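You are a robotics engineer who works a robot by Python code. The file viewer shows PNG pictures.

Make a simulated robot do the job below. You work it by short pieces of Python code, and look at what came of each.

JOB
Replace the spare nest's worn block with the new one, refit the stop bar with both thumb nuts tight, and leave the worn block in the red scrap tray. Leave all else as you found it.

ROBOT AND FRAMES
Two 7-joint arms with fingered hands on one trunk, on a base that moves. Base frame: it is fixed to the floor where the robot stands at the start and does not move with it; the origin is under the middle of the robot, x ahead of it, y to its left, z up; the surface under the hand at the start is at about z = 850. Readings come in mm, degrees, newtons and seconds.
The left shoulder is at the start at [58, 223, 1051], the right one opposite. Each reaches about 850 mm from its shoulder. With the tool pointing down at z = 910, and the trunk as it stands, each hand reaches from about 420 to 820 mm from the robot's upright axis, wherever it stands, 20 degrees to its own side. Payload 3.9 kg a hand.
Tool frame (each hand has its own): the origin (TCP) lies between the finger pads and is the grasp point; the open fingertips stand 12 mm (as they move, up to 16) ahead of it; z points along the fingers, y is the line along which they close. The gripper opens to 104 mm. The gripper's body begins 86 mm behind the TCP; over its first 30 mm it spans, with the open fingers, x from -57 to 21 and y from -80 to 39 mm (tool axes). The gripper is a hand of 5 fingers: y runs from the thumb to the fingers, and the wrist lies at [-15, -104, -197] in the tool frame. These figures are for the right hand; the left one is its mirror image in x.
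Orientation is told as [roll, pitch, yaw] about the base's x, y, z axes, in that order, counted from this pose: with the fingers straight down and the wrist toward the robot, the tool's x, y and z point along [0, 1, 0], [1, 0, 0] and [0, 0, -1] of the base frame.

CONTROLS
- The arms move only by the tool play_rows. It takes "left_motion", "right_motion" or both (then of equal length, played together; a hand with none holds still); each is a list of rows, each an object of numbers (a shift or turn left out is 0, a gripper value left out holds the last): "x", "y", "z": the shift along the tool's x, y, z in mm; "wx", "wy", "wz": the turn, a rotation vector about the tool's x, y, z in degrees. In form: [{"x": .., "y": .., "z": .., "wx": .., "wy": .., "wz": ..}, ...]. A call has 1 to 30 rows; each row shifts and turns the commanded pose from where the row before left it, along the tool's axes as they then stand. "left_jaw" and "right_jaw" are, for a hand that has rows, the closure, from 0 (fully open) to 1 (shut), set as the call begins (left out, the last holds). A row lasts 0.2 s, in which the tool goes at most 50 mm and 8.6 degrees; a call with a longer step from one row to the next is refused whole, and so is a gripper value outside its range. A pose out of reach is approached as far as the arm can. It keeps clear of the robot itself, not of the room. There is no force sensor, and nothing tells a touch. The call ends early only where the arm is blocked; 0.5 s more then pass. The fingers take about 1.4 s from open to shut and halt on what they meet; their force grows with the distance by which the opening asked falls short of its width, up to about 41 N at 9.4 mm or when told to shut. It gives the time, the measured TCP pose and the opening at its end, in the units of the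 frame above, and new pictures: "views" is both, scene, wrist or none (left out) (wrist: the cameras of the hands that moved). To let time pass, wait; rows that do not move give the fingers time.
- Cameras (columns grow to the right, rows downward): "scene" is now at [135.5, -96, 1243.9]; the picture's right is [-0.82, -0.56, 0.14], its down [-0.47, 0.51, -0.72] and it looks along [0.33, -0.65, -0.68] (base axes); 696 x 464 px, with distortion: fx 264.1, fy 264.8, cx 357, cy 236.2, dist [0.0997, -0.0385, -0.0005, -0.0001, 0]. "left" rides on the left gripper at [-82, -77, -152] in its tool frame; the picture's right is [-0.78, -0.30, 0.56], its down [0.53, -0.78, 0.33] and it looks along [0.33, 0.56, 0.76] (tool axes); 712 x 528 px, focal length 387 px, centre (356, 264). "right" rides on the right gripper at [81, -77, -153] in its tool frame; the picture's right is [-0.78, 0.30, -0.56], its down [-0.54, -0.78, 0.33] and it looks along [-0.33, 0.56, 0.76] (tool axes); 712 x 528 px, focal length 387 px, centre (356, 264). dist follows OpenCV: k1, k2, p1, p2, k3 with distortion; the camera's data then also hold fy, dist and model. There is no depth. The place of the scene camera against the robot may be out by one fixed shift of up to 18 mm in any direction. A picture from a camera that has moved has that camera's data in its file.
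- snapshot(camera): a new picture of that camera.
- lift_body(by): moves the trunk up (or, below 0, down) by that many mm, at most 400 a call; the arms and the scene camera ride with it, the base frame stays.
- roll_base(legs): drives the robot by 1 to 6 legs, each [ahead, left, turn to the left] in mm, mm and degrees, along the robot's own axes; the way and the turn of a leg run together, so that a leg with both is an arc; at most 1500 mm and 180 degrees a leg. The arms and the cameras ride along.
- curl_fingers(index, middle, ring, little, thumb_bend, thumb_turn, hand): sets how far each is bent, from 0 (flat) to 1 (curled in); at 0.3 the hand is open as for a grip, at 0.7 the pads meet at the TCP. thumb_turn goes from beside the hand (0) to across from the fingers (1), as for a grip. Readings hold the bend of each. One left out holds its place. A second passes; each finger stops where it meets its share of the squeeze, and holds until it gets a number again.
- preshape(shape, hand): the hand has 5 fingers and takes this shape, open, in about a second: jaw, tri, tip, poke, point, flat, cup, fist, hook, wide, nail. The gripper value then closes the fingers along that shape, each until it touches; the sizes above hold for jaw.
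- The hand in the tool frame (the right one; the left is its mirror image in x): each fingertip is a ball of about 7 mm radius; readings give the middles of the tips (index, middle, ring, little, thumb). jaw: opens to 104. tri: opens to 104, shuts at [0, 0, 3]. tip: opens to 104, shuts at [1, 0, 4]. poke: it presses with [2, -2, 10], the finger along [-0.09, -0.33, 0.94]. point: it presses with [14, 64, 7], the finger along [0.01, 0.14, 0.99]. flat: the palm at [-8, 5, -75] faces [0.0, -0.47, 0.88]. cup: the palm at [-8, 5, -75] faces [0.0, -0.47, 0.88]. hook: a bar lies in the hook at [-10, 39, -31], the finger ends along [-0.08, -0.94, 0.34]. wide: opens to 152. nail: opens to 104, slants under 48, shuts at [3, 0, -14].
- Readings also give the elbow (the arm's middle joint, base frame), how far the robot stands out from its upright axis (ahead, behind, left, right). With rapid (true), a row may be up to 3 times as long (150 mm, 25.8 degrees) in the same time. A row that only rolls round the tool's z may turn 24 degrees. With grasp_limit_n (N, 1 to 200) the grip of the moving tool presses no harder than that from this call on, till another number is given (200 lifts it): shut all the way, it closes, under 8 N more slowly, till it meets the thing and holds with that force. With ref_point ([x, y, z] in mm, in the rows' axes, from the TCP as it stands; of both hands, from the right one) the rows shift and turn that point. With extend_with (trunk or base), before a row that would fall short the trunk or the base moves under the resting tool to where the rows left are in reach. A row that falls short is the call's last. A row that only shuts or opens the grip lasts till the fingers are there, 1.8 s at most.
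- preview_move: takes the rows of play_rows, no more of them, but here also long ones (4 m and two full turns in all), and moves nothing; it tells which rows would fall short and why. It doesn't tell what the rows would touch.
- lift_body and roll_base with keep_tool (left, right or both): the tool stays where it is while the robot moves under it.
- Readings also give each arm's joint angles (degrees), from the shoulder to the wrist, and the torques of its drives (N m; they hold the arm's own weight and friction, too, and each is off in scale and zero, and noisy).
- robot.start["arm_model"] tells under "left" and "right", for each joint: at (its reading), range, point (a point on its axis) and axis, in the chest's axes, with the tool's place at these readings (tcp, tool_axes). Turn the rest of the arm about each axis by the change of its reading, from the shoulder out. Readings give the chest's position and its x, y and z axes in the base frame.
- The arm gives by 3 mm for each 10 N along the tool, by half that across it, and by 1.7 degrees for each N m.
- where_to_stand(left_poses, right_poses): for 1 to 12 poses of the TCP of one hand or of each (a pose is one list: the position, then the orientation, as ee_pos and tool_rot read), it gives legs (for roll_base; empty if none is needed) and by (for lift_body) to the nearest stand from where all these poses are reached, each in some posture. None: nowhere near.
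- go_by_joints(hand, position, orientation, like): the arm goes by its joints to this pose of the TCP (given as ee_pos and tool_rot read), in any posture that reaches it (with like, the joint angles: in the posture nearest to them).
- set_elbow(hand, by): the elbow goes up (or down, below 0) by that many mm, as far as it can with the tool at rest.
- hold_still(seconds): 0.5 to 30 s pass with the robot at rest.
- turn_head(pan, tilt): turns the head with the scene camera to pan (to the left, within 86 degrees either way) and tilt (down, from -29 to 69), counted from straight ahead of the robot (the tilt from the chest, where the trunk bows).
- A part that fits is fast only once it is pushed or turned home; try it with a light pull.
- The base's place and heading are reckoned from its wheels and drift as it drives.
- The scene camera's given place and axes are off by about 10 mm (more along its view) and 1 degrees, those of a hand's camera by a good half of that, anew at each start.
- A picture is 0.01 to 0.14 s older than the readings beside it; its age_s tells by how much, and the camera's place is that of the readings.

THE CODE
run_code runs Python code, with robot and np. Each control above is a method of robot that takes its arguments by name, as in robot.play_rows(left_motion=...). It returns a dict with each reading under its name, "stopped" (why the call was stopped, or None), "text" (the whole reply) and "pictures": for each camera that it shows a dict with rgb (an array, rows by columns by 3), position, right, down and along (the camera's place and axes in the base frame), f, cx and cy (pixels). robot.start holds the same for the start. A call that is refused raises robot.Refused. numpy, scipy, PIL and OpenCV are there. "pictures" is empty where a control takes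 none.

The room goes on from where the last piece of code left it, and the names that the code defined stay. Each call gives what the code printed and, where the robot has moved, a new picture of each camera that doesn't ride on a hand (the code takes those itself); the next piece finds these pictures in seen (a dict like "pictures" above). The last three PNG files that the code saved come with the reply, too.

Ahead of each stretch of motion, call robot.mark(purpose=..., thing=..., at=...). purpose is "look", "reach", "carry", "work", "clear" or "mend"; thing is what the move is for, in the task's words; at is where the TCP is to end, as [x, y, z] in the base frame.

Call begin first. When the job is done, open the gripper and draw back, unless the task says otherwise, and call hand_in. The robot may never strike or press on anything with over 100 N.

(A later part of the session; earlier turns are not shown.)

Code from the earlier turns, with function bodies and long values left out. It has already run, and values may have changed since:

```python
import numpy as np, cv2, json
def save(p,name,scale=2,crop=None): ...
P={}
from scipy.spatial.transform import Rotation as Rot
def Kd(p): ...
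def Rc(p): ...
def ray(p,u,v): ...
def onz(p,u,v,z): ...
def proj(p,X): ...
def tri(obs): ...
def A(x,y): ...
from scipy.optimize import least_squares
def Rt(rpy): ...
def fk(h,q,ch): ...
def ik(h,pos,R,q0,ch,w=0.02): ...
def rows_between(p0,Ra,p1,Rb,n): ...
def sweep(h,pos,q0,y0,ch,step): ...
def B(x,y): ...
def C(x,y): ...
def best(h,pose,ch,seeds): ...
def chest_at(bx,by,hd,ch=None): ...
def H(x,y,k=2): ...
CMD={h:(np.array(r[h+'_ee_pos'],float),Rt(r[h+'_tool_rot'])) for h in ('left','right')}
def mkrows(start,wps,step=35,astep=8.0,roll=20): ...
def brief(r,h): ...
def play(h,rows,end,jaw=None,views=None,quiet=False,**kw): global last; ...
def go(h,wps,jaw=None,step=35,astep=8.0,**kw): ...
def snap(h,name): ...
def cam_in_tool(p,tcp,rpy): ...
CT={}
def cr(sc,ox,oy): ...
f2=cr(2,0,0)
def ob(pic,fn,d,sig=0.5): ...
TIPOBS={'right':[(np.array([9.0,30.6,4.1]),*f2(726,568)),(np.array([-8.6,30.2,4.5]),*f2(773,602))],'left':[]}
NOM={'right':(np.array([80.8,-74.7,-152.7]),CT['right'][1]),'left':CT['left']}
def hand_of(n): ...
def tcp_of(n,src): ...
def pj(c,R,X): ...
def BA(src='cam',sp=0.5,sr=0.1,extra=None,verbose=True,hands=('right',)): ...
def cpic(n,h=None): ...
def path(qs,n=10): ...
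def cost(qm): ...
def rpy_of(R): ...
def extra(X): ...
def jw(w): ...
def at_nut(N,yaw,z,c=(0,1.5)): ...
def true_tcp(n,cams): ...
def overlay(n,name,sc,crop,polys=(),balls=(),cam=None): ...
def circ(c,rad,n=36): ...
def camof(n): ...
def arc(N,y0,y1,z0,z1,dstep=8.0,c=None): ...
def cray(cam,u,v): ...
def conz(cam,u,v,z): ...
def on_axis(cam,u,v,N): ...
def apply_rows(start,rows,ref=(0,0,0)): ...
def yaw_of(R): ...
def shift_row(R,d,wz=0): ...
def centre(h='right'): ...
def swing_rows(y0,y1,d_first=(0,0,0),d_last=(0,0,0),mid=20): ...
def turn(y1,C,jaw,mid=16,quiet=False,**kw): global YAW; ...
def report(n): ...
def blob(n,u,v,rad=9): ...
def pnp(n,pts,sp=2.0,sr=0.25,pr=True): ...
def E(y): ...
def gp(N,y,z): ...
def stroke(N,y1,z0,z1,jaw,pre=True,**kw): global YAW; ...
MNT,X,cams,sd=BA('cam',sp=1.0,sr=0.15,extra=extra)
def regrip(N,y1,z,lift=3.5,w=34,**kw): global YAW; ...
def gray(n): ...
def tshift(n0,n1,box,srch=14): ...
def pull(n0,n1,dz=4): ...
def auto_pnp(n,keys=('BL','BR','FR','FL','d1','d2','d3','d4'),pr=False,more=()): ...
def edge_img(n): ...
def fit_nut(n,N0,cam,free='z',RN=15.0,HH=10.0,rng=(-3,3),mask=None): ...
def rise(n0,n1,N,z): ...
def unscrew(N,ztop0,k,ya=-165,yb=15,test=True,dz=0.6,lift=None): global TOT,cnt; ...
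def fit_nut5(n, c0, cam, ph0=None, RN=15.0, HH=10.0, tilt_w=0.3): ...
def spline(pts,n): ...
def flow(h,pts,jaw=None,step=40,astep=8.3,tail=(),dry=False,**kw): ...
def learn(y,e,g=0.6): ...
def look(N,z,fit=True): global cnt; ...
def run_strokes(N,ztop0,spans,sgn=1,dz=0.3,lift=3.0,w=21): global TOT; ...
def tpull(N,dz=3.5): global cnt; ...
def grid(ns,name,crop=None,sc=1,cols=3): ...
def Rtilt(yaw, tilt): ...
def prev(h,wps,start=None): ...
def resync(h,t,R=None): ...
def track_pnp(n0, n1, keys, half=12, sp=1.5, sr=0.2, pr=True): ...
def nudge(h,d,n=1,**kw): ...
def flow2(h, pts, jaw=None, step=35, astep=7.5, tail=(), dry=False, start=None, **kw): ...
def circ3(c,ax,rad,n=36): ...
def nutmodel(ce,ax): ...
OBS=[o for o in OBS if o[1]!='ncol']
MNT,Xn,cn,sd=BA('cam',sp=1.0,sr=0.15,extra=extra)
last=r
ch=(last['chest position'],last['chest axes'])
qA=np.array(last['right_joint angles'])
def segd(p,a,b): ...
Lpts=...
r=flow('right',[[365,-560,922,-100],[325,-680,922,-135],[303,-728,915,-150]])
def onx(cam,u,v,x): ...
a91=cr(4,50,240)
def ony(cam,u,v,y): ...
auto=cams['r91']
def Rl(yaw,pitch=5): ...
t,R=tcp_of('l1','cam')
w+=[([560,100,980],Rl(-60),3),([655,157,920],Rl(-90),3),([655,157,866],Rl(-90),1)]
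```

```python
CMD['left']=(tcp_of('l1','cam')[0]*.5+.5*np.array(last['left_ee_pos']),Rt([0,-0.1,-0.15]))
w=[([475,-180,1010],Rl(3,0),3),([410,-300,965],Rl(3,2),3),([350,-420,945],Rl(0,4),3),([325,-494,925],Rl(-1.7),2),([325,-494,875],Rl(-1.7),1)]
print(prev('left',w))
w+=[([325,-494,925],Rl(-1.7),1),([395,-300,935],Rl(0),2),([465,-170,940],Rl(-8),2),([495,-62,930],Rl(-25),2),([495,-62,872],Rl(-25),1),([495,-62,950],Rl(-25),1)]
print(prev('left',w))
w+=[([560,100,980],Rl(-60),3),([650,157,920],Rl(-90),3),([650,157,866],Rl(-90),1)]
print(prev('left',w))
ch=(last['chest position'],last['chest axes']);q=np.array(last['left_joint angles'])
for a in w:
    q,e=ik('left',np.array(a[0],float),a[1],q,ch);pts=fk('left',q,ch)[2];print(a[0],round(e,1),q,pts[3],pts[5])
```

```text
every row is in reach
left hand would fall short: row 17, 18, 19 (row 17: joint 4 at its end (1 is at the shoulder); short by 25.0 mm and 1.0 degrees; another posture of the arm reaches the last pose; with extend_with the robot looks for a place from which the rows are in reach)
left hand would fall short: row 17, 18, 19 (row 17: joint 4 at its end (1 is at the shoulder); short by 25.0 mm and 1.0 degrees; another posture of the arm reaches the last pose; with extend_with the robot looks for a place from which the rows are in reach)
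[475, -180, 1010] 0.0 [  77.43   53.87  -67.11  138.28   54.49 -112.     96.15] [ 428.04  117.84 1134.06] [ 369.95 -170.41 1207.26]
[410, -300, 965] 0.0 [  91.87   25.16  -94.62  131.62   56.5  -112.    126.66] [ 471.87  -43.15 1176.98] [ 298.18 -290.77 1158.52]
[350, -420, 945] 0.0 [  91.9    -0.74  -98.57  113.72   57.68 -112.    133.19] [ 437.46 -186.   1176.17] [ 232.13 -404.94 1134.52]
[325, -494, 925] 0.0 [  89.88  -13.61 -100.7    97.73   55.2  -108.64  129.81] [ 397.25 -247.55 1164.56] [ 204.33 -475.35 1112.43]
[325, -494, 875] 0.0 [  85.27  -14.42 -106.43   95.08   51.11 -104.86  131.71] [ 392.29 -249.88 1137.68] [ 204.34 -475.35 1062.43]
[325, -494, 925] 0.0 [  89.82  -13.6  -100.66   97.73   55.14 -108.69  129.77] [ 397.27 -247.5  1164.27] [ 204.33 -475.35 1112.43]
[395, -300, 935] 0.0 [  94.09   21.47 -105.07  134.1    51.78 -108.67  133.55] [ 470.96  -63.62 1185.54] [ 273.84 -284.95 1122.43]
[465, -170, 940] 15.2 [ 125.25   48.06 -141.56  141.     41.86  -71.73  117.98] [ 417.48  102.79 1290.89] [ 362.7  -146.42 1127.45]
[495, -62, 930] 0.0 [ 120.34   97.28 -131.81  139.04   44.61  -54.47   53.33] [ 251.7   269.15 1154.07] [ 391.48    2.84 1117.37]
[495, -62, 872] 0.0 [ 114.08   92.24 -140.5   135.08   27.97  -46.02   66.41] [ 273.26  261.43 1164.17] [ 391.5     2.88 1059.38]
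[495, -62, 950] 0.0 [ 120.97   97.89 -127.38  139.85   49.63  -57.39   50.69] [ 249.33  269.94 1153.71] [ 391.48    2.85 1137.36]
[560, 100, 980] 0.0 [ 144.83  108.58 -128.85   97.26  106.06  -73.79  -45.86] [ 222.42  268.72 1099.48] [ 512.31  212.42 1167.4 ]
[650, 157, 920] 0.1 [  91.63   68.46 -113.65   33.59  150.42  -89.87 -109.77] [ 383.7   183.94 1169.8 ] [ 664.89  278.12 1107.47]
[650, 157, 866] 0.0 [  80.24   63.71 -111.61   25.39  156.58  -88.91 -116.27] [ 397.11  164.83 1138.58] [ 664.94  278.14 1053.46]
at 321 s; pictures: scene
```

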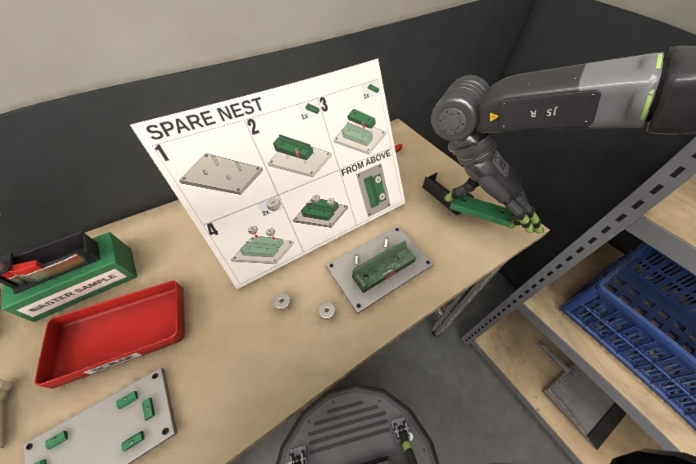

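```python
def flow3(h,pts,start,jaw=None,step=40,astep=8.0,tail=(),dry=False,**kw):
    # pts: x,y,z,yaw,pitch
    from scipy.interpolate import PchipInterpolator
    pts=np.array([list(CMD[h][0])+list(start)]+list(pts),float)
    s=np.r_[0,np.cumsum(np.linalg.norm(np.diff(pts[:,:3],axis=0),axis=1)+3*np.linalg.norm(np.diff(pts[:,3:],axis=0),axis=1))]
    f=PchipInterpolator(s/s[-1],pts)
    for n in range(2,31-len(tail)):
        u=np.linspace(0,1,n+1)[1:];u=0.65*u+0.35*(3*u**2-2*u**3)
        rows,end=mkrows(CMD[h],[(a[:3],Rl(a[3],a[4]),1) for a in f(u)])
        if max(np.linalg.norm([o['x'],o['y'],o['z']]) for o in rows)<step and max(np.linalg.norm([o['wx'],o['wy'],o['wz']]) for o in rows)<astep: break
    r2,end=mkrows(end,list(tail));rows+=r2
    pv=robot.preview_move(**{h+'_motion':rows})
    if dry or 'every row is in reach' not in pv['text']:
        print('NOT MOVED:',len(rows),pv['text'].split('\n')[0]);return None
    return play(h,rows,end,jaw,**kw)
robot.mark(purpose="reach", thing="worn block", at=[325,-494,876])
r=robot.preshape(shape='tri',hand='left');last=r;print(r['left_fingertips'],r['left_width'])
r=flow3('left',[[478,-180,1020,3,-3],[412,-300,975,3,0],[352,-405,955,0,3]],(0,0),jaw=jw(54))
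if r:
    print(r['left_fingertips']);snap('left','l2');report('l2');save(P['l2'],'a.png',2)
```

```text
[[-7.3, 57.9, 3.2], [8.2, 59.1, 4.1], [24.8, -6.8, -53.0], [36.6, -9.6, -56.8], [-0.2, -59.4, 1.8]] 101.8
t 325.6 left pos [ 350.6 -407.1  955.4] rot [ 0.1 -3.   0.1] w 53.7 | err [-1.4 -2.1  0.4] [0.1  0.   0.11] stopped None
    q [ 103.8    0.3 -104.4  117.8   67.7 -102.4  139.2] elbow [ 431.2 -181.1 1240.2]
[[-8.6, 33.8, 4.1], [8.3, 34.4, 4.2], [24.9, -7.4, -54.7], [36.0, -8.2, -61.7], [-0.4, -34.9, 3.1]]
  cam-cmd [-2.41 -1.79  1.46] rpy [ 0.07 -2.95 -0.06] tips [[-8.6, 33.8, 4.1], [8.3, 34.4, 4.2], [-0.4, -34.9, 3.1]]
at 326 s; pictures: scene, a.png
```

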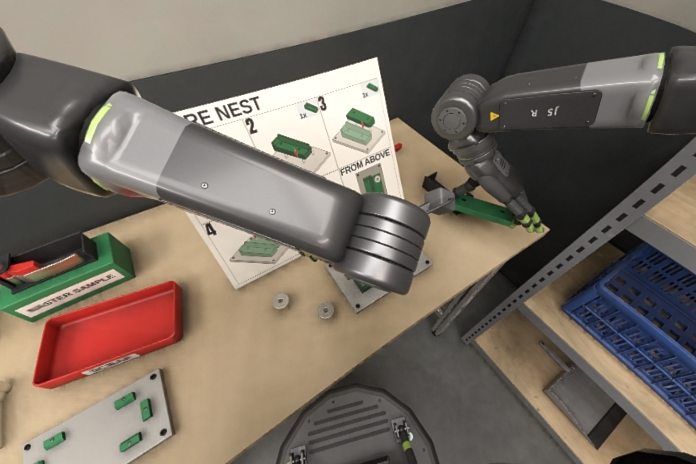

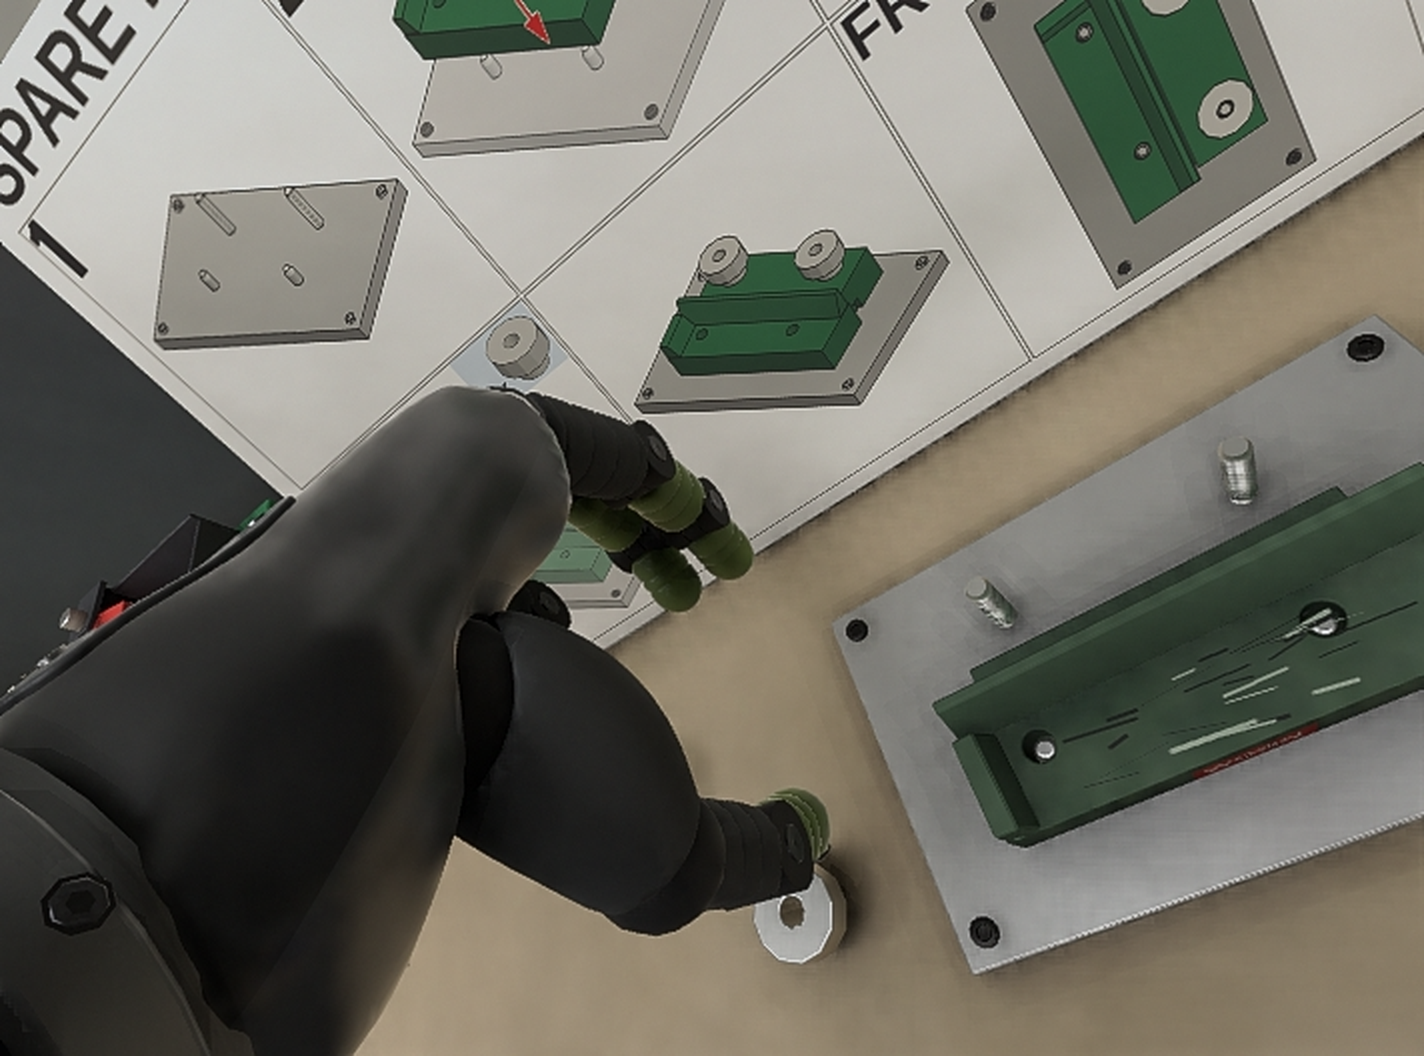

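```python
import inspect
from PIL import Image
im=Image.fromarray(P['l2']['rgb']).resize((1424,1056),Image.BICUBIC);im.save('l2big.png')
print(list(P.keys())[-12:], [k for k in P if k[0]=='l'])
print(TIPOBS)
print(set(o[0] for o in OBS))
```

```text
['r105', 'r106', 'r107', 'r108', 'r109', 'r110', 'r111', 'r112', 'r113', 'r114', 'l1', 'l2'] ['left', 'l1', 'l2']
{'right': [(array([ 9. , 30.6,  4.1]), 362.0, 284.0), (array([-8.6, 30.2,  4.5]), 386.4, 300.5), (array([ 9. , 27.6,  4.1]), 360.0, 289.0), (array([-8.6, 27.3,  4.2]), 384.5, 305.0), (array([ 0. , 30. ,  4.6]), 374.0, 294.5)], 'left': []}
{'r88', 'r4', 'r97', 'r2', 'r53', 'r98', 'r1', 'r5', 'r9', 'r11', 'r3', 'r10', 'r87', 'r52', 'r90'}
at 326 s; pictures: l2big.png
```

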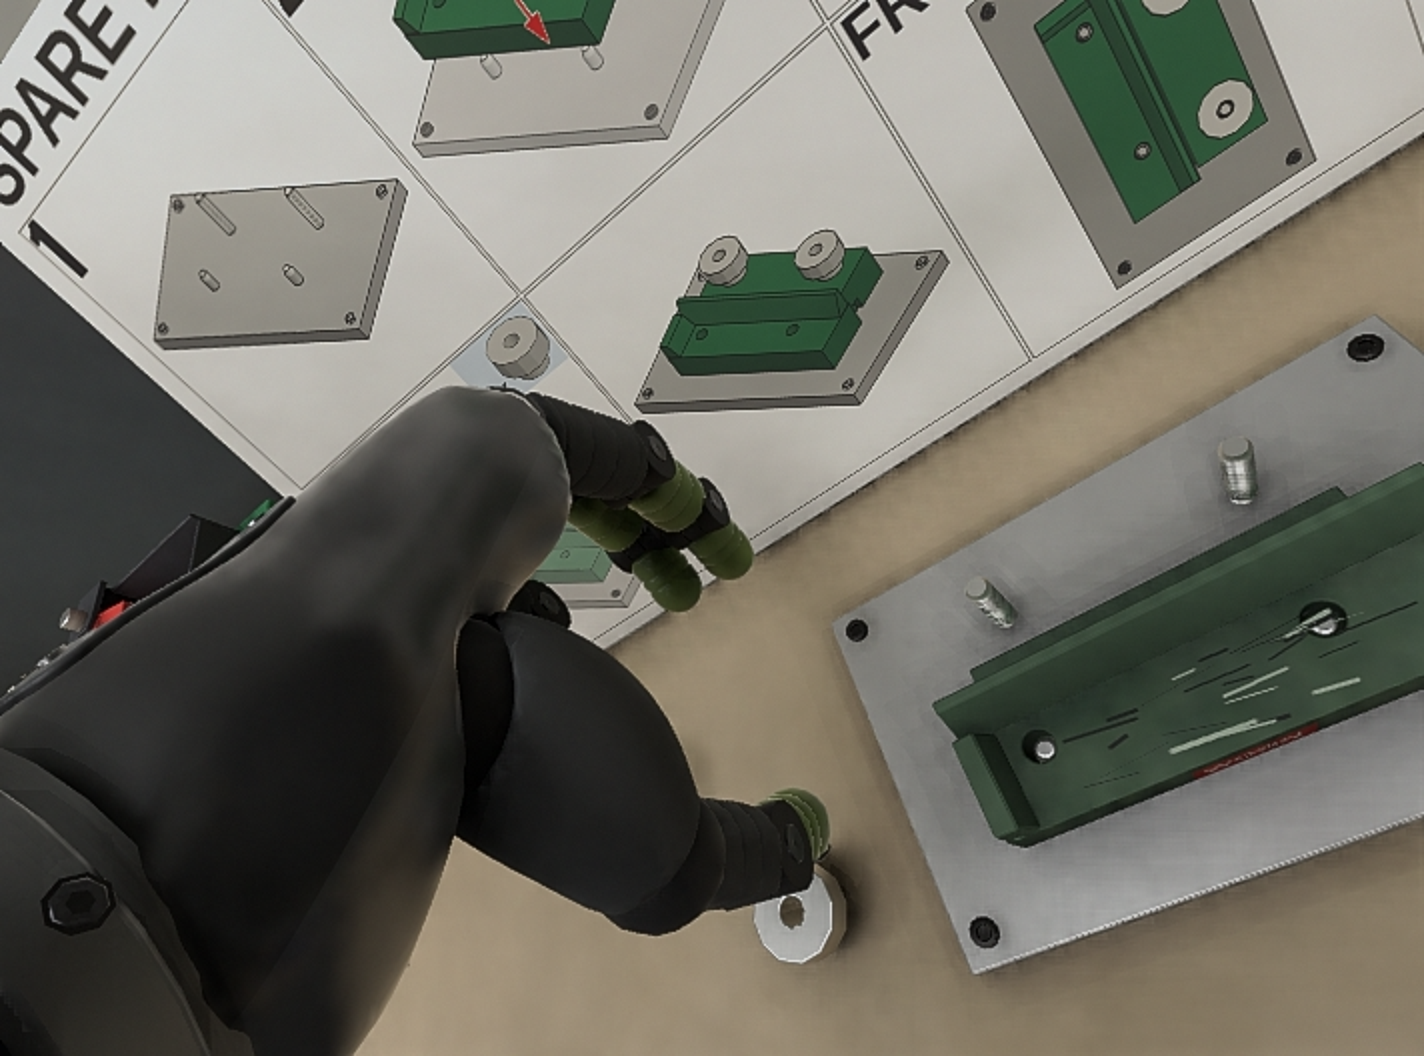

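```python
print([o for o in OBS if o[0][0]=='l'])
print(P['l2']['tcp'],P['l2']['rpy'],tcp_of('l2','cam')[0],rpy_of(tcp_of('l2','cam')[1]),P['l2']['tips'])
print(P['l1']['tcp'],P['l1']['rpy'],tcp_of('l1','cam')[0],rpy_of(tcp_of('l1','cam')[1]),P['l1']['tips'])
LOBS={'l2':{'BL':blob('l2',428,314.5,9),'FL':blob('l2',491.5,465.5,11),'BR':blob('l2',682,173.5,12),
 'pBL':f2(833,624),'pFL':f2(976,972),'pBR':f2(1376,315),'stud1':f2(978,588),'stud2':f2(1236,446),'holeL':f2(1039,747),'holeR':f2(1322,618),'d1':f2(1124,268),'d2':f2(1294,157),'d3':f2(988,12),'dn2':f2(1226,108)}}
c=camof('l2')
for k,v in LOBS['l2'].items():
    if k in X: print(k,np.round(v,1),np.round(pj(*c,X[k])[0]-v,1))
print(pj(*MNT['left'],P['l2']['tips']),f2(728,555),f2(676,587))
overlay('l2','a.png',5,(300,230,430,450),balls=[(tcp_of('l2','cam')[0]+tcp_of('l2','cam')[1]@t,7) for t in P['l2']['tips']],cam=c)
save(P['l1'],'b.png',2)
```

```text
[]
[ 350.6 -407.1  955.4] [ 0.1 -3.   0.1] [ 349.59 -406.79  956.46] [ 0.07 -2.95 -0.06] [[ -8.6  33.8   4.1]
 [  8.3  34.4   4.2]
 [ 24.9  -7.4 -54.7]
 [ 36.   -8.2 -61.7]
 [ -0.4 -34.9   3.1]]
[ 498.5  -65.  1090.3] [ 0.1  0.  -0.2] [ 497.4   -64.22 1089.95] [ 0.11 -0.14 -0.23] [[ -5.9  58.6   2.9]
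 [ 11.2  59.    4.1]
 [ 27.9  60.1  -0.5]
 [ 42.9  56.9 -18. ]
 [ -0.2 -59.4   1.8]]
BL [428.1 314.8] [-7.  -5.2]
FL [491.8 465.8] [-9.3 -7. ]
BR [682.4 173.4] [-8.  -5.2]
pBL [416.  311.5] [-7.  -5.1]
pBR [687.5 157. ] [-8.6 -5.1]
stud1 [488.5 293.5] [-9.  -5.9]
stud2 [617.5 222.5] [-9.3 -4.9]
holeL [519. 373.] [-9.8 -7.3]
holeR [660.5 308.5] [-10.4  -5.9]
d1 [561.5 133.5] [-6.6 -4.5]
d2 [646.5  78. ] [-6.6 -5. ]
d3 [493.5   5.5] [-7.4 -6.1]
dn2 [612.5  53.5] [-6.9 -5.1]
[[350.38 273.48]
 [326.25 288.95]
 [226.97 356.07]
 [192.7  368.51]
 [379.77 407.16]] (363.5, 277.0) (337.5, 293.0)
at 326 s; pictures: a.png, b.png
```

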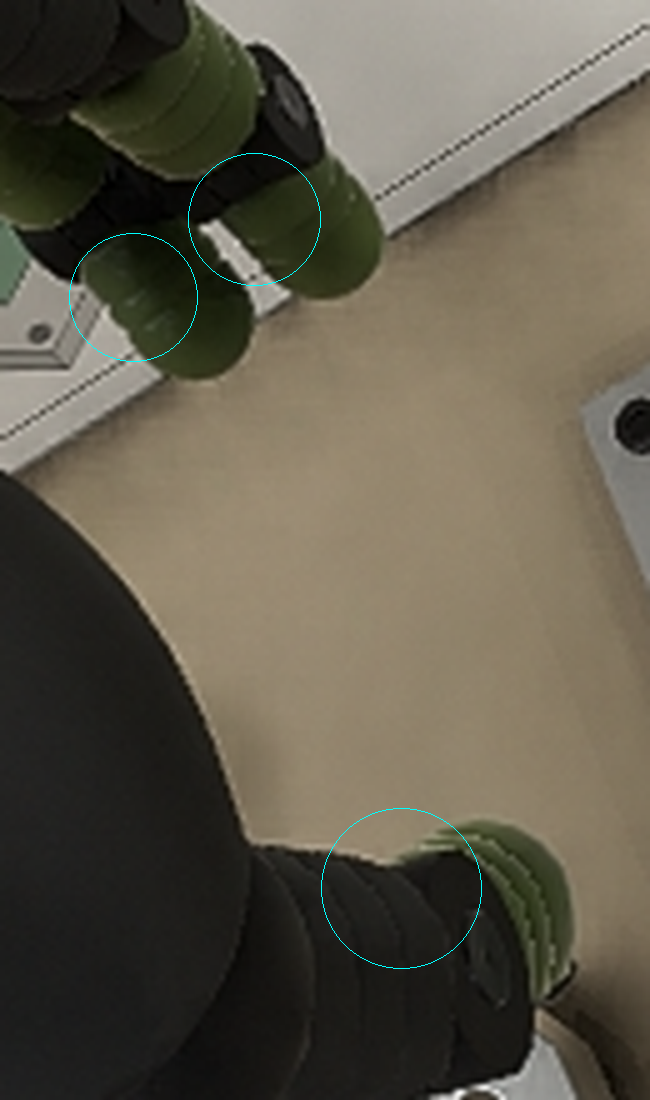

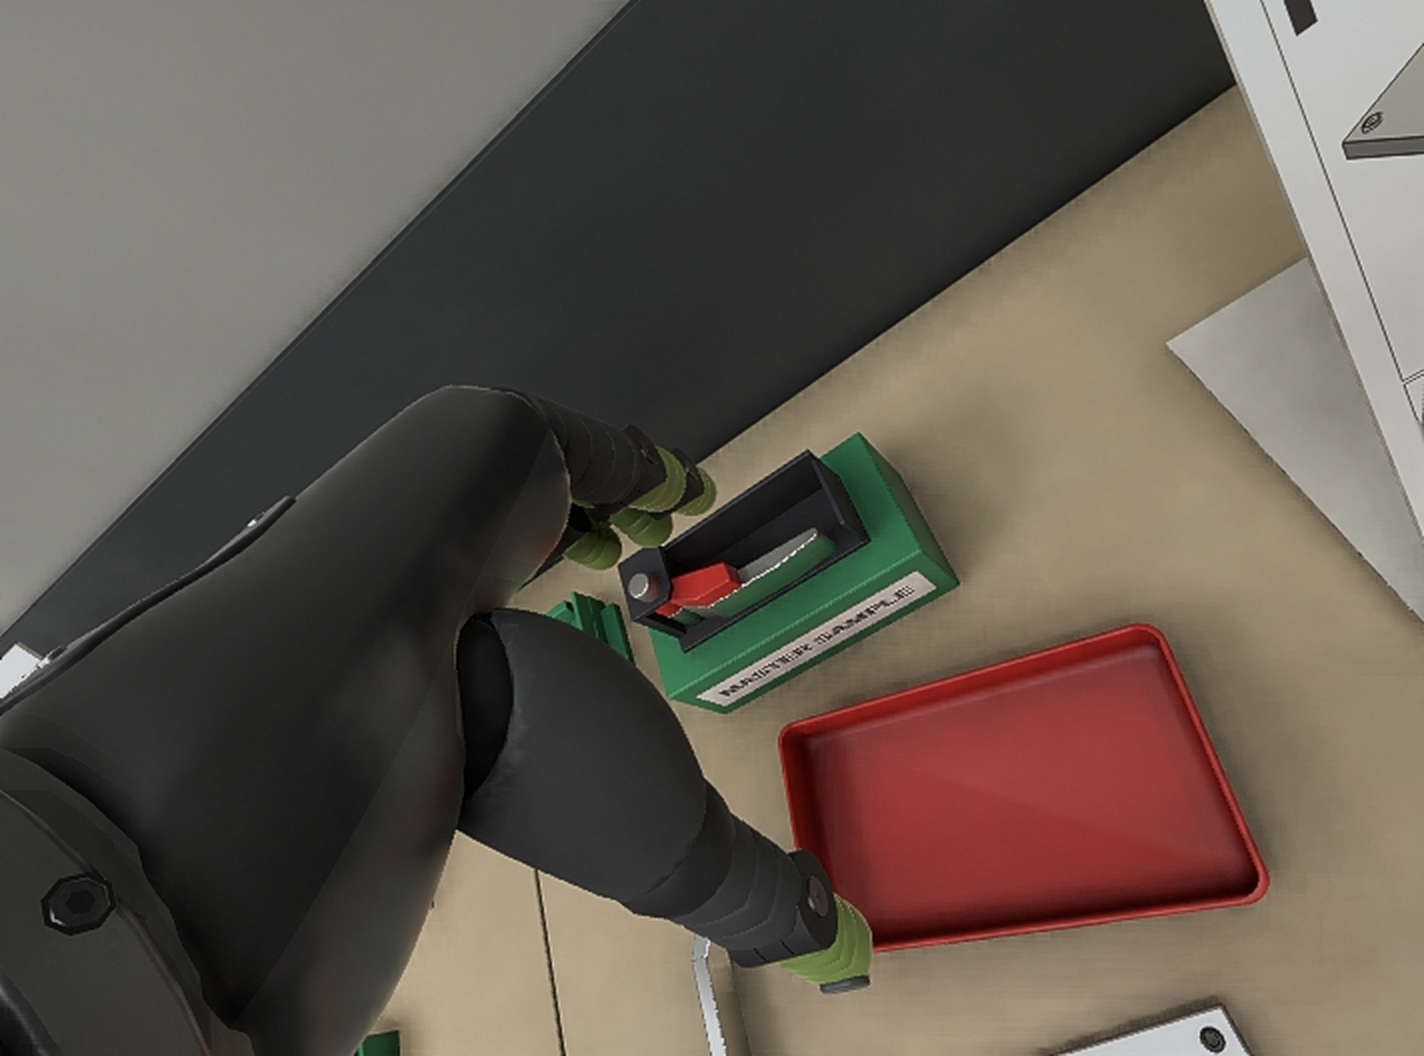

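```python
TIPOBS['left']=[(P['l2']['tips'][0],364.5,277.5),(P['l2']['tips'][1],338.7,293.9),(P['l2']['tips'][4],397.5,410.5),
 (P['l1']['tips'][0],*f2(693,492)),(P['l1']['tips'][1],*f2(648,523)),(P['l1']['tips'][2],*f2(598,546))]
def calL(sp=1.5,sr=0.2,pr=True,skip=('pFL','holeL')):
    pics=list(LOBS);base={n:tcp_of(n,'cam') for n in pics}
    def un(x):
        m=(NOM['left'][0]+x[:3],NOM['left'][1]@Rot.from_rotvec(np.radians(x[3:6])).as_matrix());cs={}
        for n,dd in zip(pics,x[6:].reshape(-1,6)):
            t,R=base[n];t=t+dd[:3];R=Rot.from_rotvec(np.radians(dd[3:])).as_matrix()@R;cs[n]=(t+R@m[0],R@m[1])
        return m,cs
    def f(x):
        m,cs=un(x);res=[x[:3]/5,x[3:6]/0.6];d=x[6:].reshape(-1,6);res+=[(d[:,:3]/sp).ravel(),(d[:,3:]/sr).ravel()]
        f.e={}
        for n in pics:
            for k,v in LOBS[n].items():
                if k in X and k not in skip:
                    e=pj(*cs[n],X[k])[0]-v;f.e[n,k]=e;res.append(e/(0.5 if k in('BL','BR','FR') else 0.9))
        for i,(T,u,v) in enumerate(TIPOBS['left']):
            e=pj(*m,T)[0]-[u,v];f.e['tip',i]=e;res.append(e/1.2)
        return np.concatenate(res)
    so=least_squares(f,np.zeros(6+6*len(pics)),loss='soft_l1',f_scale=2);f(so.x);m,cs=un(so.x)
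    sd=np.sqrt(np.diag(np.linalg.pinv(so.jac.T@so.jac)))
    if pr:
        print('cost',so.cost,'mount',so.x[:6],'sd',sd[:6]);print(dict(zip(pics,so.x[6:].reshape(-1,6))))
        print({k:np.round(v,1).tolist() for k,v in f.e.items()})
    MNT['left']=m;cams.update(cs)
calL()
print(true_tcp('l2',cams)[0],rpy_of(true_tcp('l2',cams)[1]))
c=cams['l2']
for k,(u,v),z in (('FL',LOBS['l2']['FL'],858.6),('pFL',LOBS['l2']['pFL'],857.1),('holeL',LOBS['l2']['holeL'],874.9),('holeR',LOBS['l2']['holeR'],874.9),('nutR',f2(792,912),866)):
    print(k,conz(c,u,v,z))
save(P['l2'],'a.png',5,(450,210,712,440))
```

```text
cost 5.8795689182037325 mount [ 4.72  2.71 -4.9   0.29 -0.01  0.2 ] sd [1.04 1.02 1.17 0.28 0.26 0.21]
{'l2': array([ 0.8 , -2.1 , -1.53, -0.02,  0.01,  0.01])}
{('l2', 'BL'): [0.0, -0.1], ('l2', 'FL'): [0.4, -0.6], ('l2', 'BR'): [0.3, -0.1], ('l2', 'pBL'): [-0.3, -0.1], ('l2', 'pBR'): [-0.5, -0.0], ('l2', 'stud1'): [-0.4, -0.3], ('l2', 'stud2'): [0.0, 0.7], ('l2', 'holeR'): [0.3, 0.0], ('l2', 'd1'): [0.1, 0.4], ('l2', 'd2'): [0.1, 0.1], ('l2', 'd3'): [-0.3, 0.0], ('l2', 'dn2'): [-0.1, 0.3], ('tip', 0): [-0.5, 0.2], ('tip', 1): [0.9, -0.8], ('tip', 2): [-0.8, 1.0], ('tip', 3): [-0.4, -0.6], ('tip', 4): [0.7, 0.3], ('tip', 5): [-0.7, -0.0]}
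[ 350.39 -408.89  954.93] [ 0.05 -2.94 -0.05]
FL [ 292.28 -410.89  858.6 ]
pFL [ 284.35 -403.33  857.1 ]
holeL [ 326.82 -452.33  874.9 ]
holeR [ 324.96 -527.44  874.9 ]
nutR [ 316.9  -357.33  866.  ]
at 326 s; pictures: a.png
```

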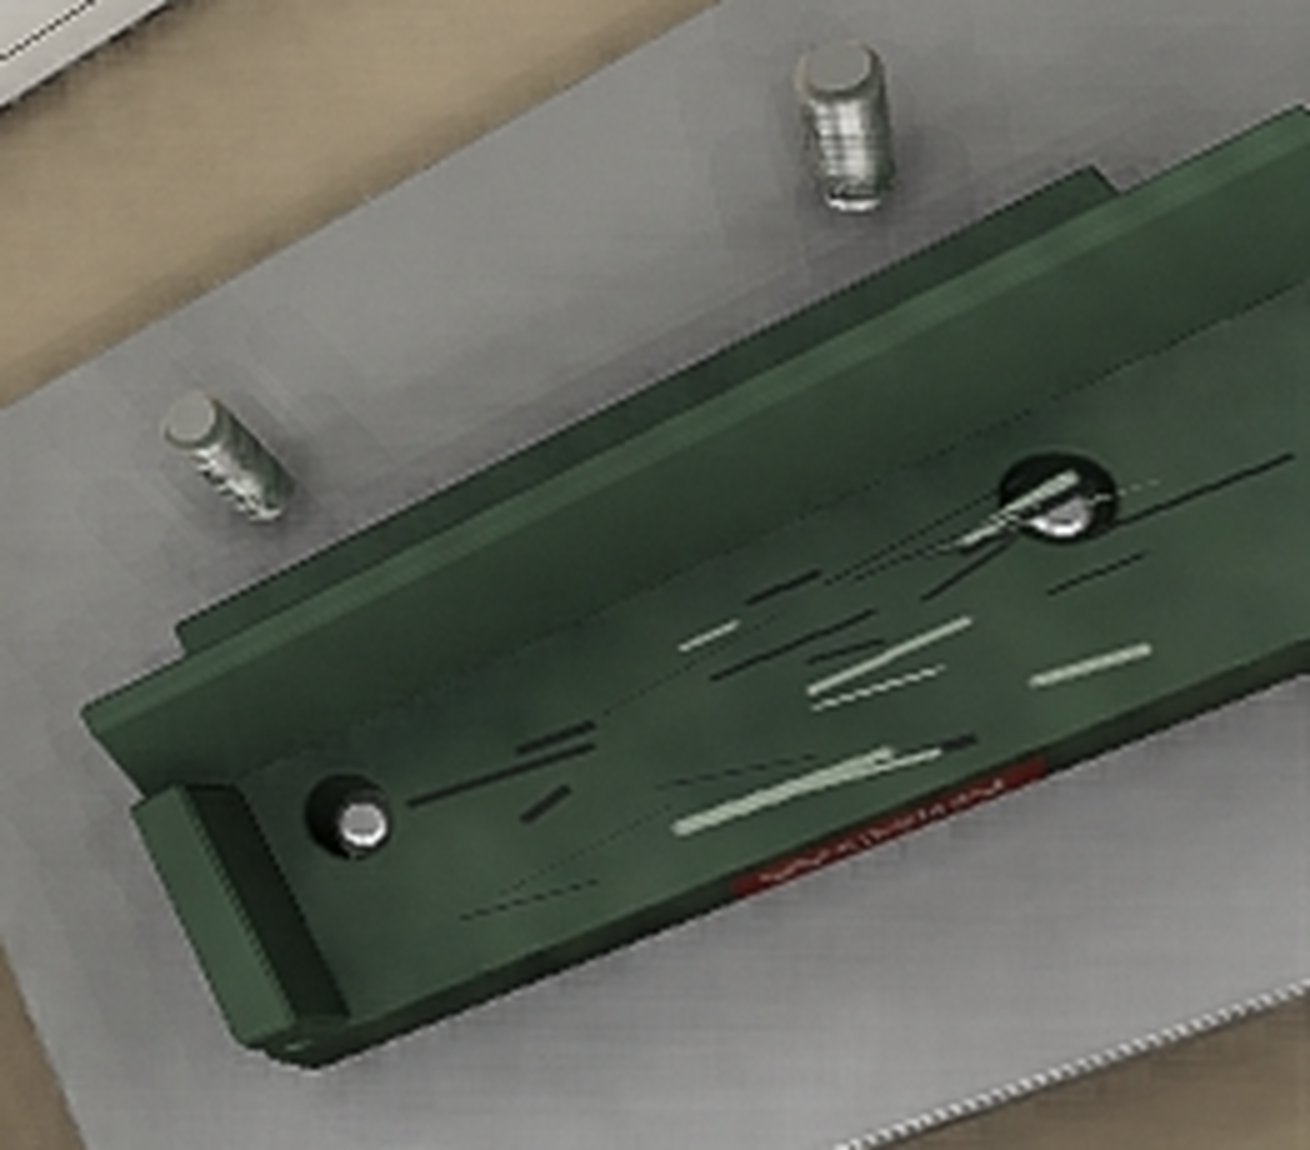

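```python
resync('left',true_tcp('l2',cams)[0]*0+CMD['left'][0])
print(last['right_elbow'],last['left_elbow'])
EL=np.array([-1.6,-3.9,0.])   # true minus command, left
GW=np.array([325.3,-494,876.])
t=GW-EL
print(prev('left',[(t+[0,0,28],Rl(-1.7,5),3),(t,Rl(-1.7,5),2)]))
robot.mark(purpose='reach',thing='worn block',at=GW.tolist())
r=flow3('left',[[*(t+[4,14,52]),-1.3,4.6],[*(t+[0,0,28]),-1.7,5]],(0,3),step=32)
snap('left','l3');report('l3')
tt,RR,used=auto_pnp('l3',pr=True)
save(P['l3'],'a.png',2)
```

```text
[116.8, -752.9, 1221.1] [431.2, -181.1, 1240.2]
every row is in reach
t 326.9 left pos [ 325.3 -492.1  903.8] rot [ 0.2 -5.  -1.6] w 53.7 | err [-1.6 -2.  -0.2] [ 0.2  -0.01  0.12] stopped None
    q [  83.5  -11.8 -100.2   98.6   48.6 -110.9  128.3] elbow [ 398.5 -241.9 1132.6]
  cam-cmd [-1.18 -0.14 -0.35] rpy [ 0.21 -4.92 -1.63] tips [[-8.6, 33.8, 4.1], [8.3, 34.4, 4.2], [-0.4, -34.9, 3.1]]
l3 pnp [ 326.45 -492.46  902.88] [ 0.17 -4.99 -1.75] delta [ 0.72 -2.22 -0.77 -0.04 -0.07 -0.12] res [ 0.22 -0.07  0.02  0.13  0.15 -0.39 -0.16  0.23  0.22  0.17 -0.3  -0.21]
['BR', 'FR', 'FL', 'd1', 'd2', 'd3']
at 327 s; pictures: scene, a.png
```

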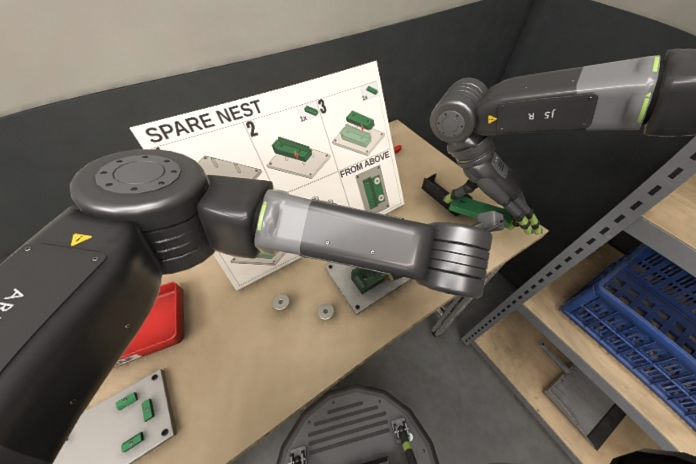

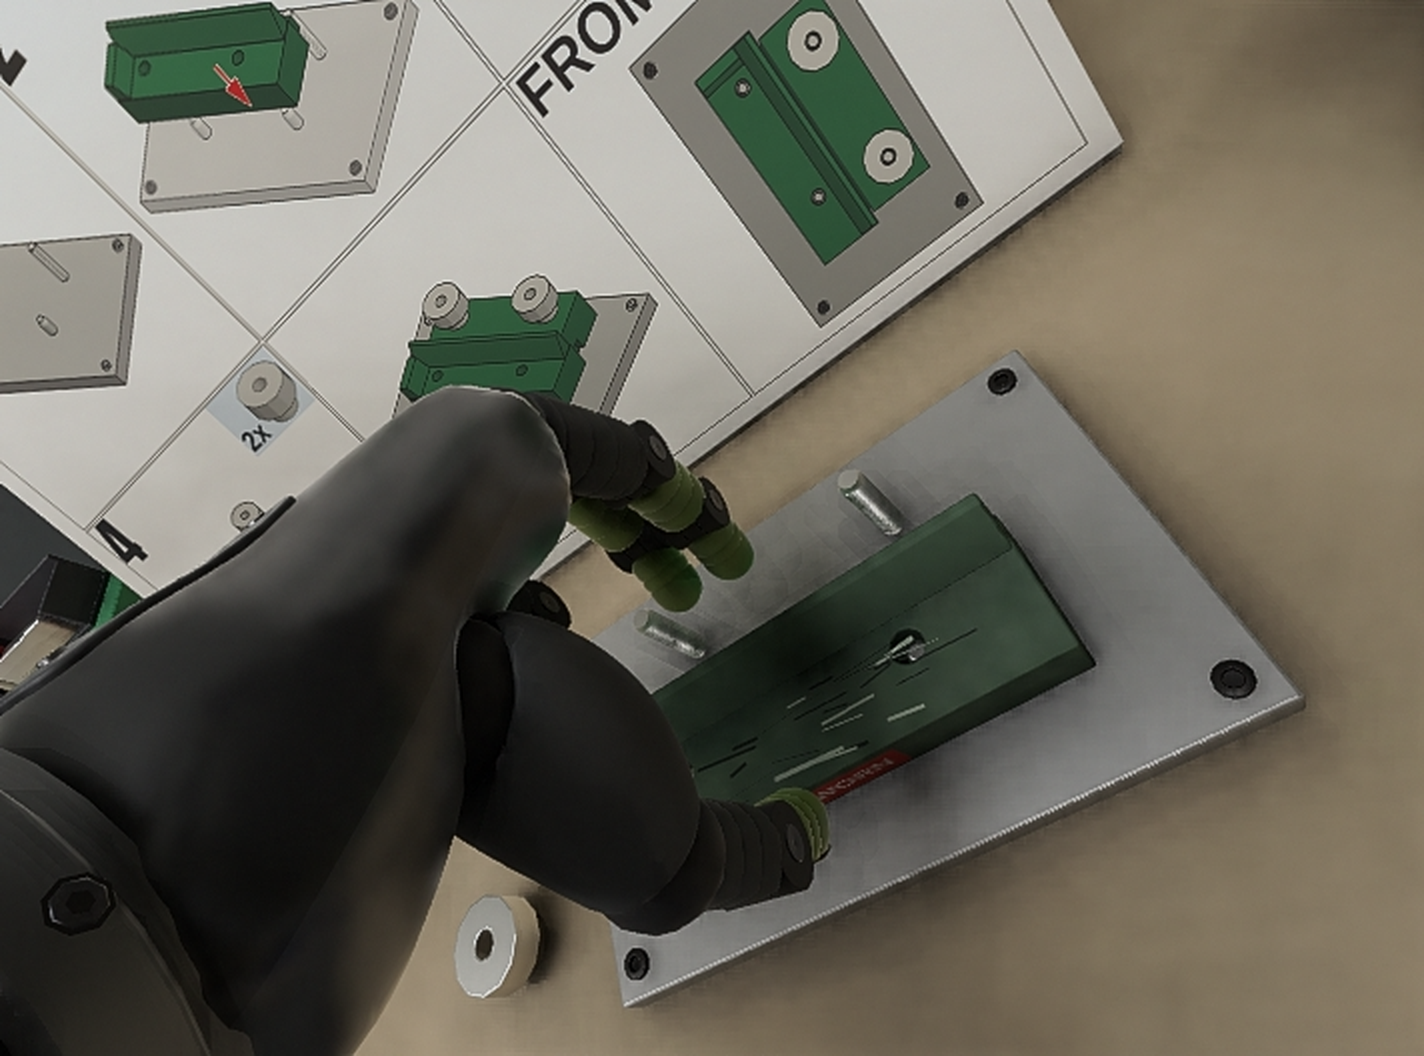

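```python
LOBS['l3']={k:blob('l3',*pj(*cams['l3'],X[k])[0],int(4.3*386.7/((X[k]-cams['l3'][0])@cams['l3'][1])[2]*1.35+2) if k[0]!='d' else 6) for k in used}
LOBS['l3']['pFR']=f2(1305,698);LOBS['l3']['pBR']=f2(1017,351);LOBS['l3']['stud2']=f2(849,481)
calL()
t3,R3=true_tcp('l3',cams);print(t3,rpy_of(R3))
r=nudge('left',GW-t3,2)
snap('left','l4');report('l4')
tt,RR,used=auto_pnp('l4',pr=True)
save(P['l4'],'a.png',2)
```

```text
cost 8.675164724229754 mount [ 4.91  2.51 -4.66  0.39 -0.01  0.2 ] sd [0.85 0.81 0.95 0.2  0.23 0.16]
{'l2': array([ 0.67, -2.08, -1.47, -0.02,  0.03,  0.05]), 'l3': array([ 0.69, -2.25, -0.63, -0.01, -0.03, -0.07])}
{('l2', 'BL'): [0.0, -0.1], ('l2', 'FL'): [0.4, -0.6], ('l2', 'BR'): [0.3, -0.1], ('l2', 'pBL'): [-0.3, -0.1], ('l2', 'pBR'): [-0.5, -0.0], ('l2', 'stud1'): [-0.5, -0.4], ('l2', 'stud2'): [0.1, 0.6], ('l2', 'holeR'): [0.4, -0.1], ('l2', 'd1'): [0.0, 0.4], ('l2', 'd2'): [0.1, 0.2], ('l2', 'd3'): [-0.3, 0.1], ('l2', 'dn2'): [-0.1, 0.4], ('l3', 'BR'): [0.3, 0.0], ('l3', 'FR'): [0.1, 0.2], ('l3', 'FL'): [0.1, -0.2], ('l3', 'd1'): [-0.1, 0.3], ('l3', 'd2'): [0.3, 0.3], ('l3', 'd3'): [-0.3, -0.1], ('l3', 'pFR'): [-0.6, -0.3], ('l3', 'pBR'): [-0.7, -0.4], ('l3', 'stud2'): [0.3, -0.6], ('tip', 0): [-0.6, 0.2], ('tip', 1): [0.8, -0.7], ('tip', 2): [-0.8, 1.1], ('tip', 3): [-0.5, -0.6], ('tip', 4): [0.6, 0.4], ('tip', 5): [-0.8, 0.1]}
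[ 326.41 -492.49  903.02] [ 0.2  -4.94 -1.7 ]
t 327.7 left pos [ 325.6 -493.3  877. ] rot [ 0.2 -4.9 -1.4] w 53.7 | err [-0.19 -1.69  0.02] [0.2  0.09 0.32] stopped None
    q [  76.1  -11.4  -98.9   96.7   40.4 -112.7  124.7] elbow [ 392.  -236.6 1091.9]
  cam-cmd [-1.04 -0.37 -0.91] rpy [ 0.23 -4.84 -1.63] tips [[-8.6, 33.8, 4.1], [8.3, 34.4, 4.2], [-0.4, -34.9, 3.1]]
l4 pnp [ 326.38 -494.54  875.86] [ 0.14 -4.92 -1.67] delta [ 1.63 -2.55 -0.21 -0.09 -0.07 -0.05] res [ 0.09 -0.18 -0.02  0.11  0.18 -0.18 -0.17  0.17  0.04 -0.18]
['BR', 'FR', 'FL', 'd1', 'd2']
at 328 s; pictures: scene, a.png
```

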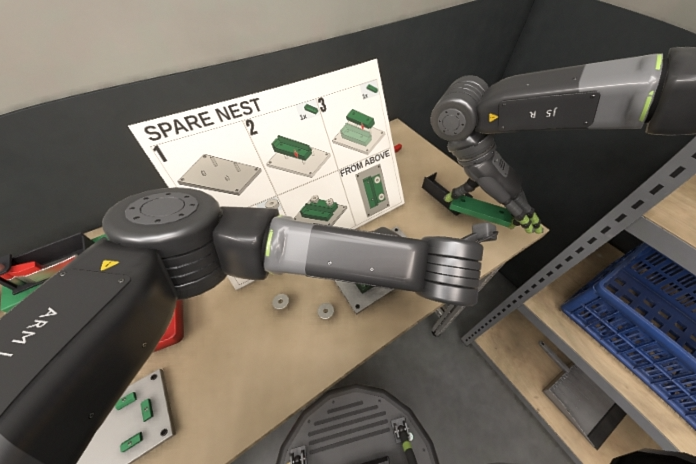

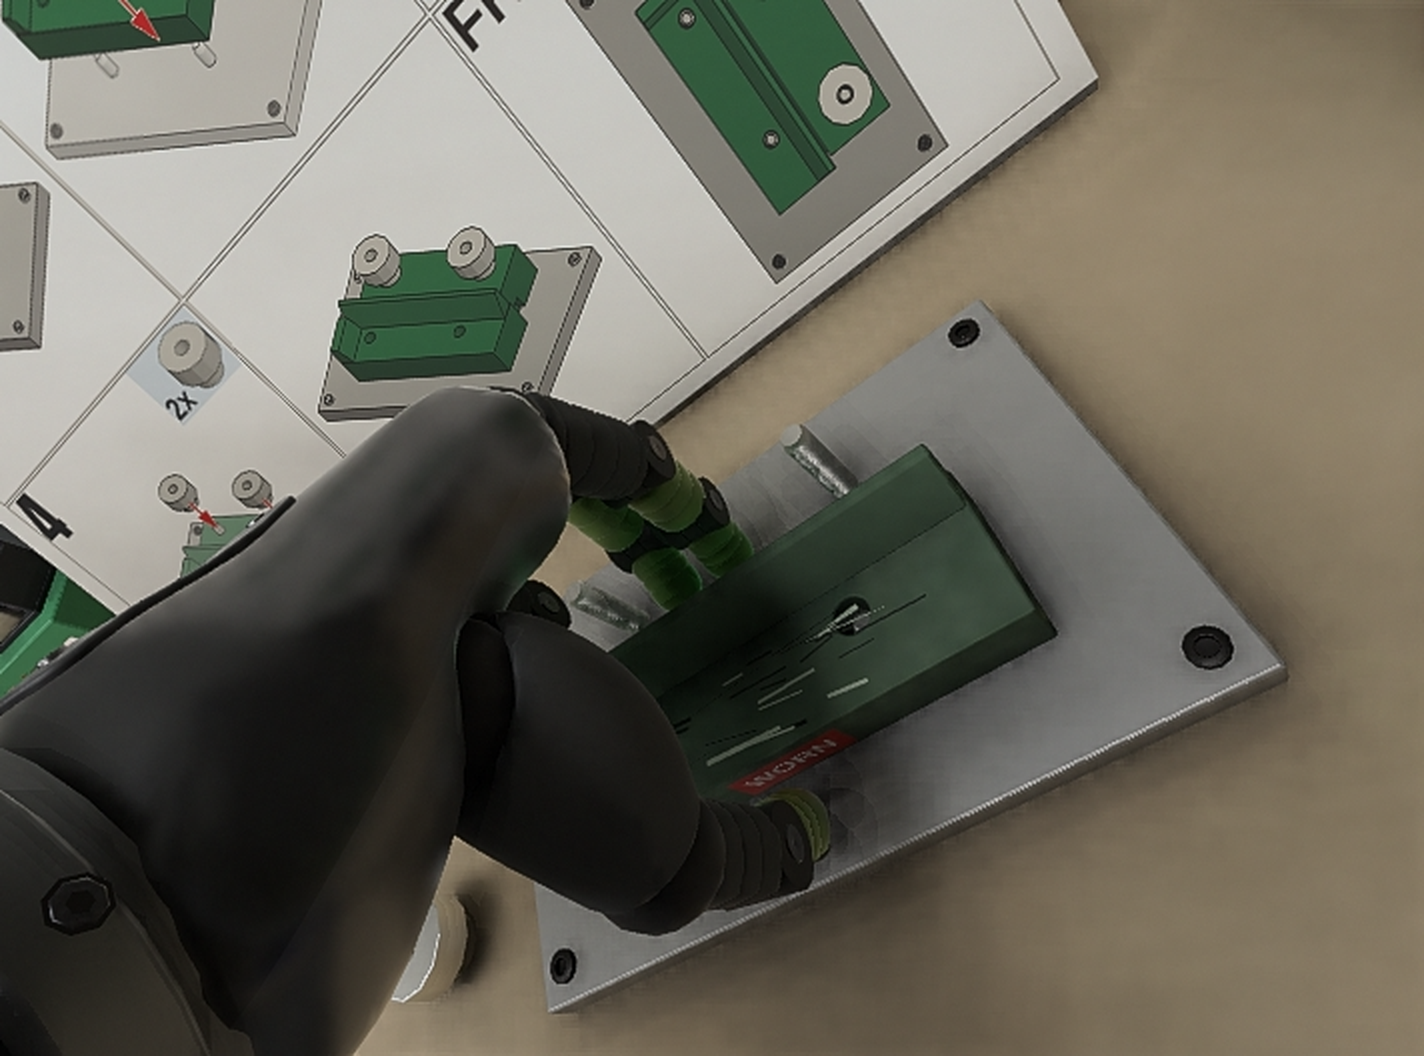

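```python
r=nudge('left',[0,0,0],1,jaw=jw(29))
snap('left','l5');report('l5')
tt,RR,used=auto_pnp('l5',pr=True)
print(last['left_fingertips'],last.get('left_finger_bends'))
save(P['l5'],'a.png',3,(250,180,712,528))
```

```text
t 328.8 left pos [ 326.2 -494.3  876.5] rot [ 0.  -5.  -1.5] w 38.6 | err [ 0.41 -2.69 -0.48] [-0.  -0.   0.2] stopped None
    q [  76.1  -11.4  -99.    96.7   40.4 -112.7  124.8] elbow [ 392.  -236.6 1091.9]
  cam-cmd [-1.51 -1.53  0.53] rpy [ 0.15 -5.   -1.72] tips [[-8.5, 25.7, 4.0], [8.4, 26.5, 3.0], [0.4, -26.0, 3.0]]
l5 pnp [ 325.4  -494.69  876.03] [ 0.11 -5.01 -1.74] delta [ 1.13 -1.55 -1.48 -0.04 -0.   -0.02] res [-0.   -0.13 -0.01  0.03  0.15 -0.15 -0.09  0.26  0.1  -0.08]
['BR', 'FR', 'FL', 'd1', 'd2']
[[-8.5, 25.7, 4.0], [8.4, 26.5, 3.0], [25.2, -6.7, -58.4], [36.3, -7.5, -64.3], [0.4, -26.0, 3.0]] None
at 329 s; pictures: scene, a.png
```

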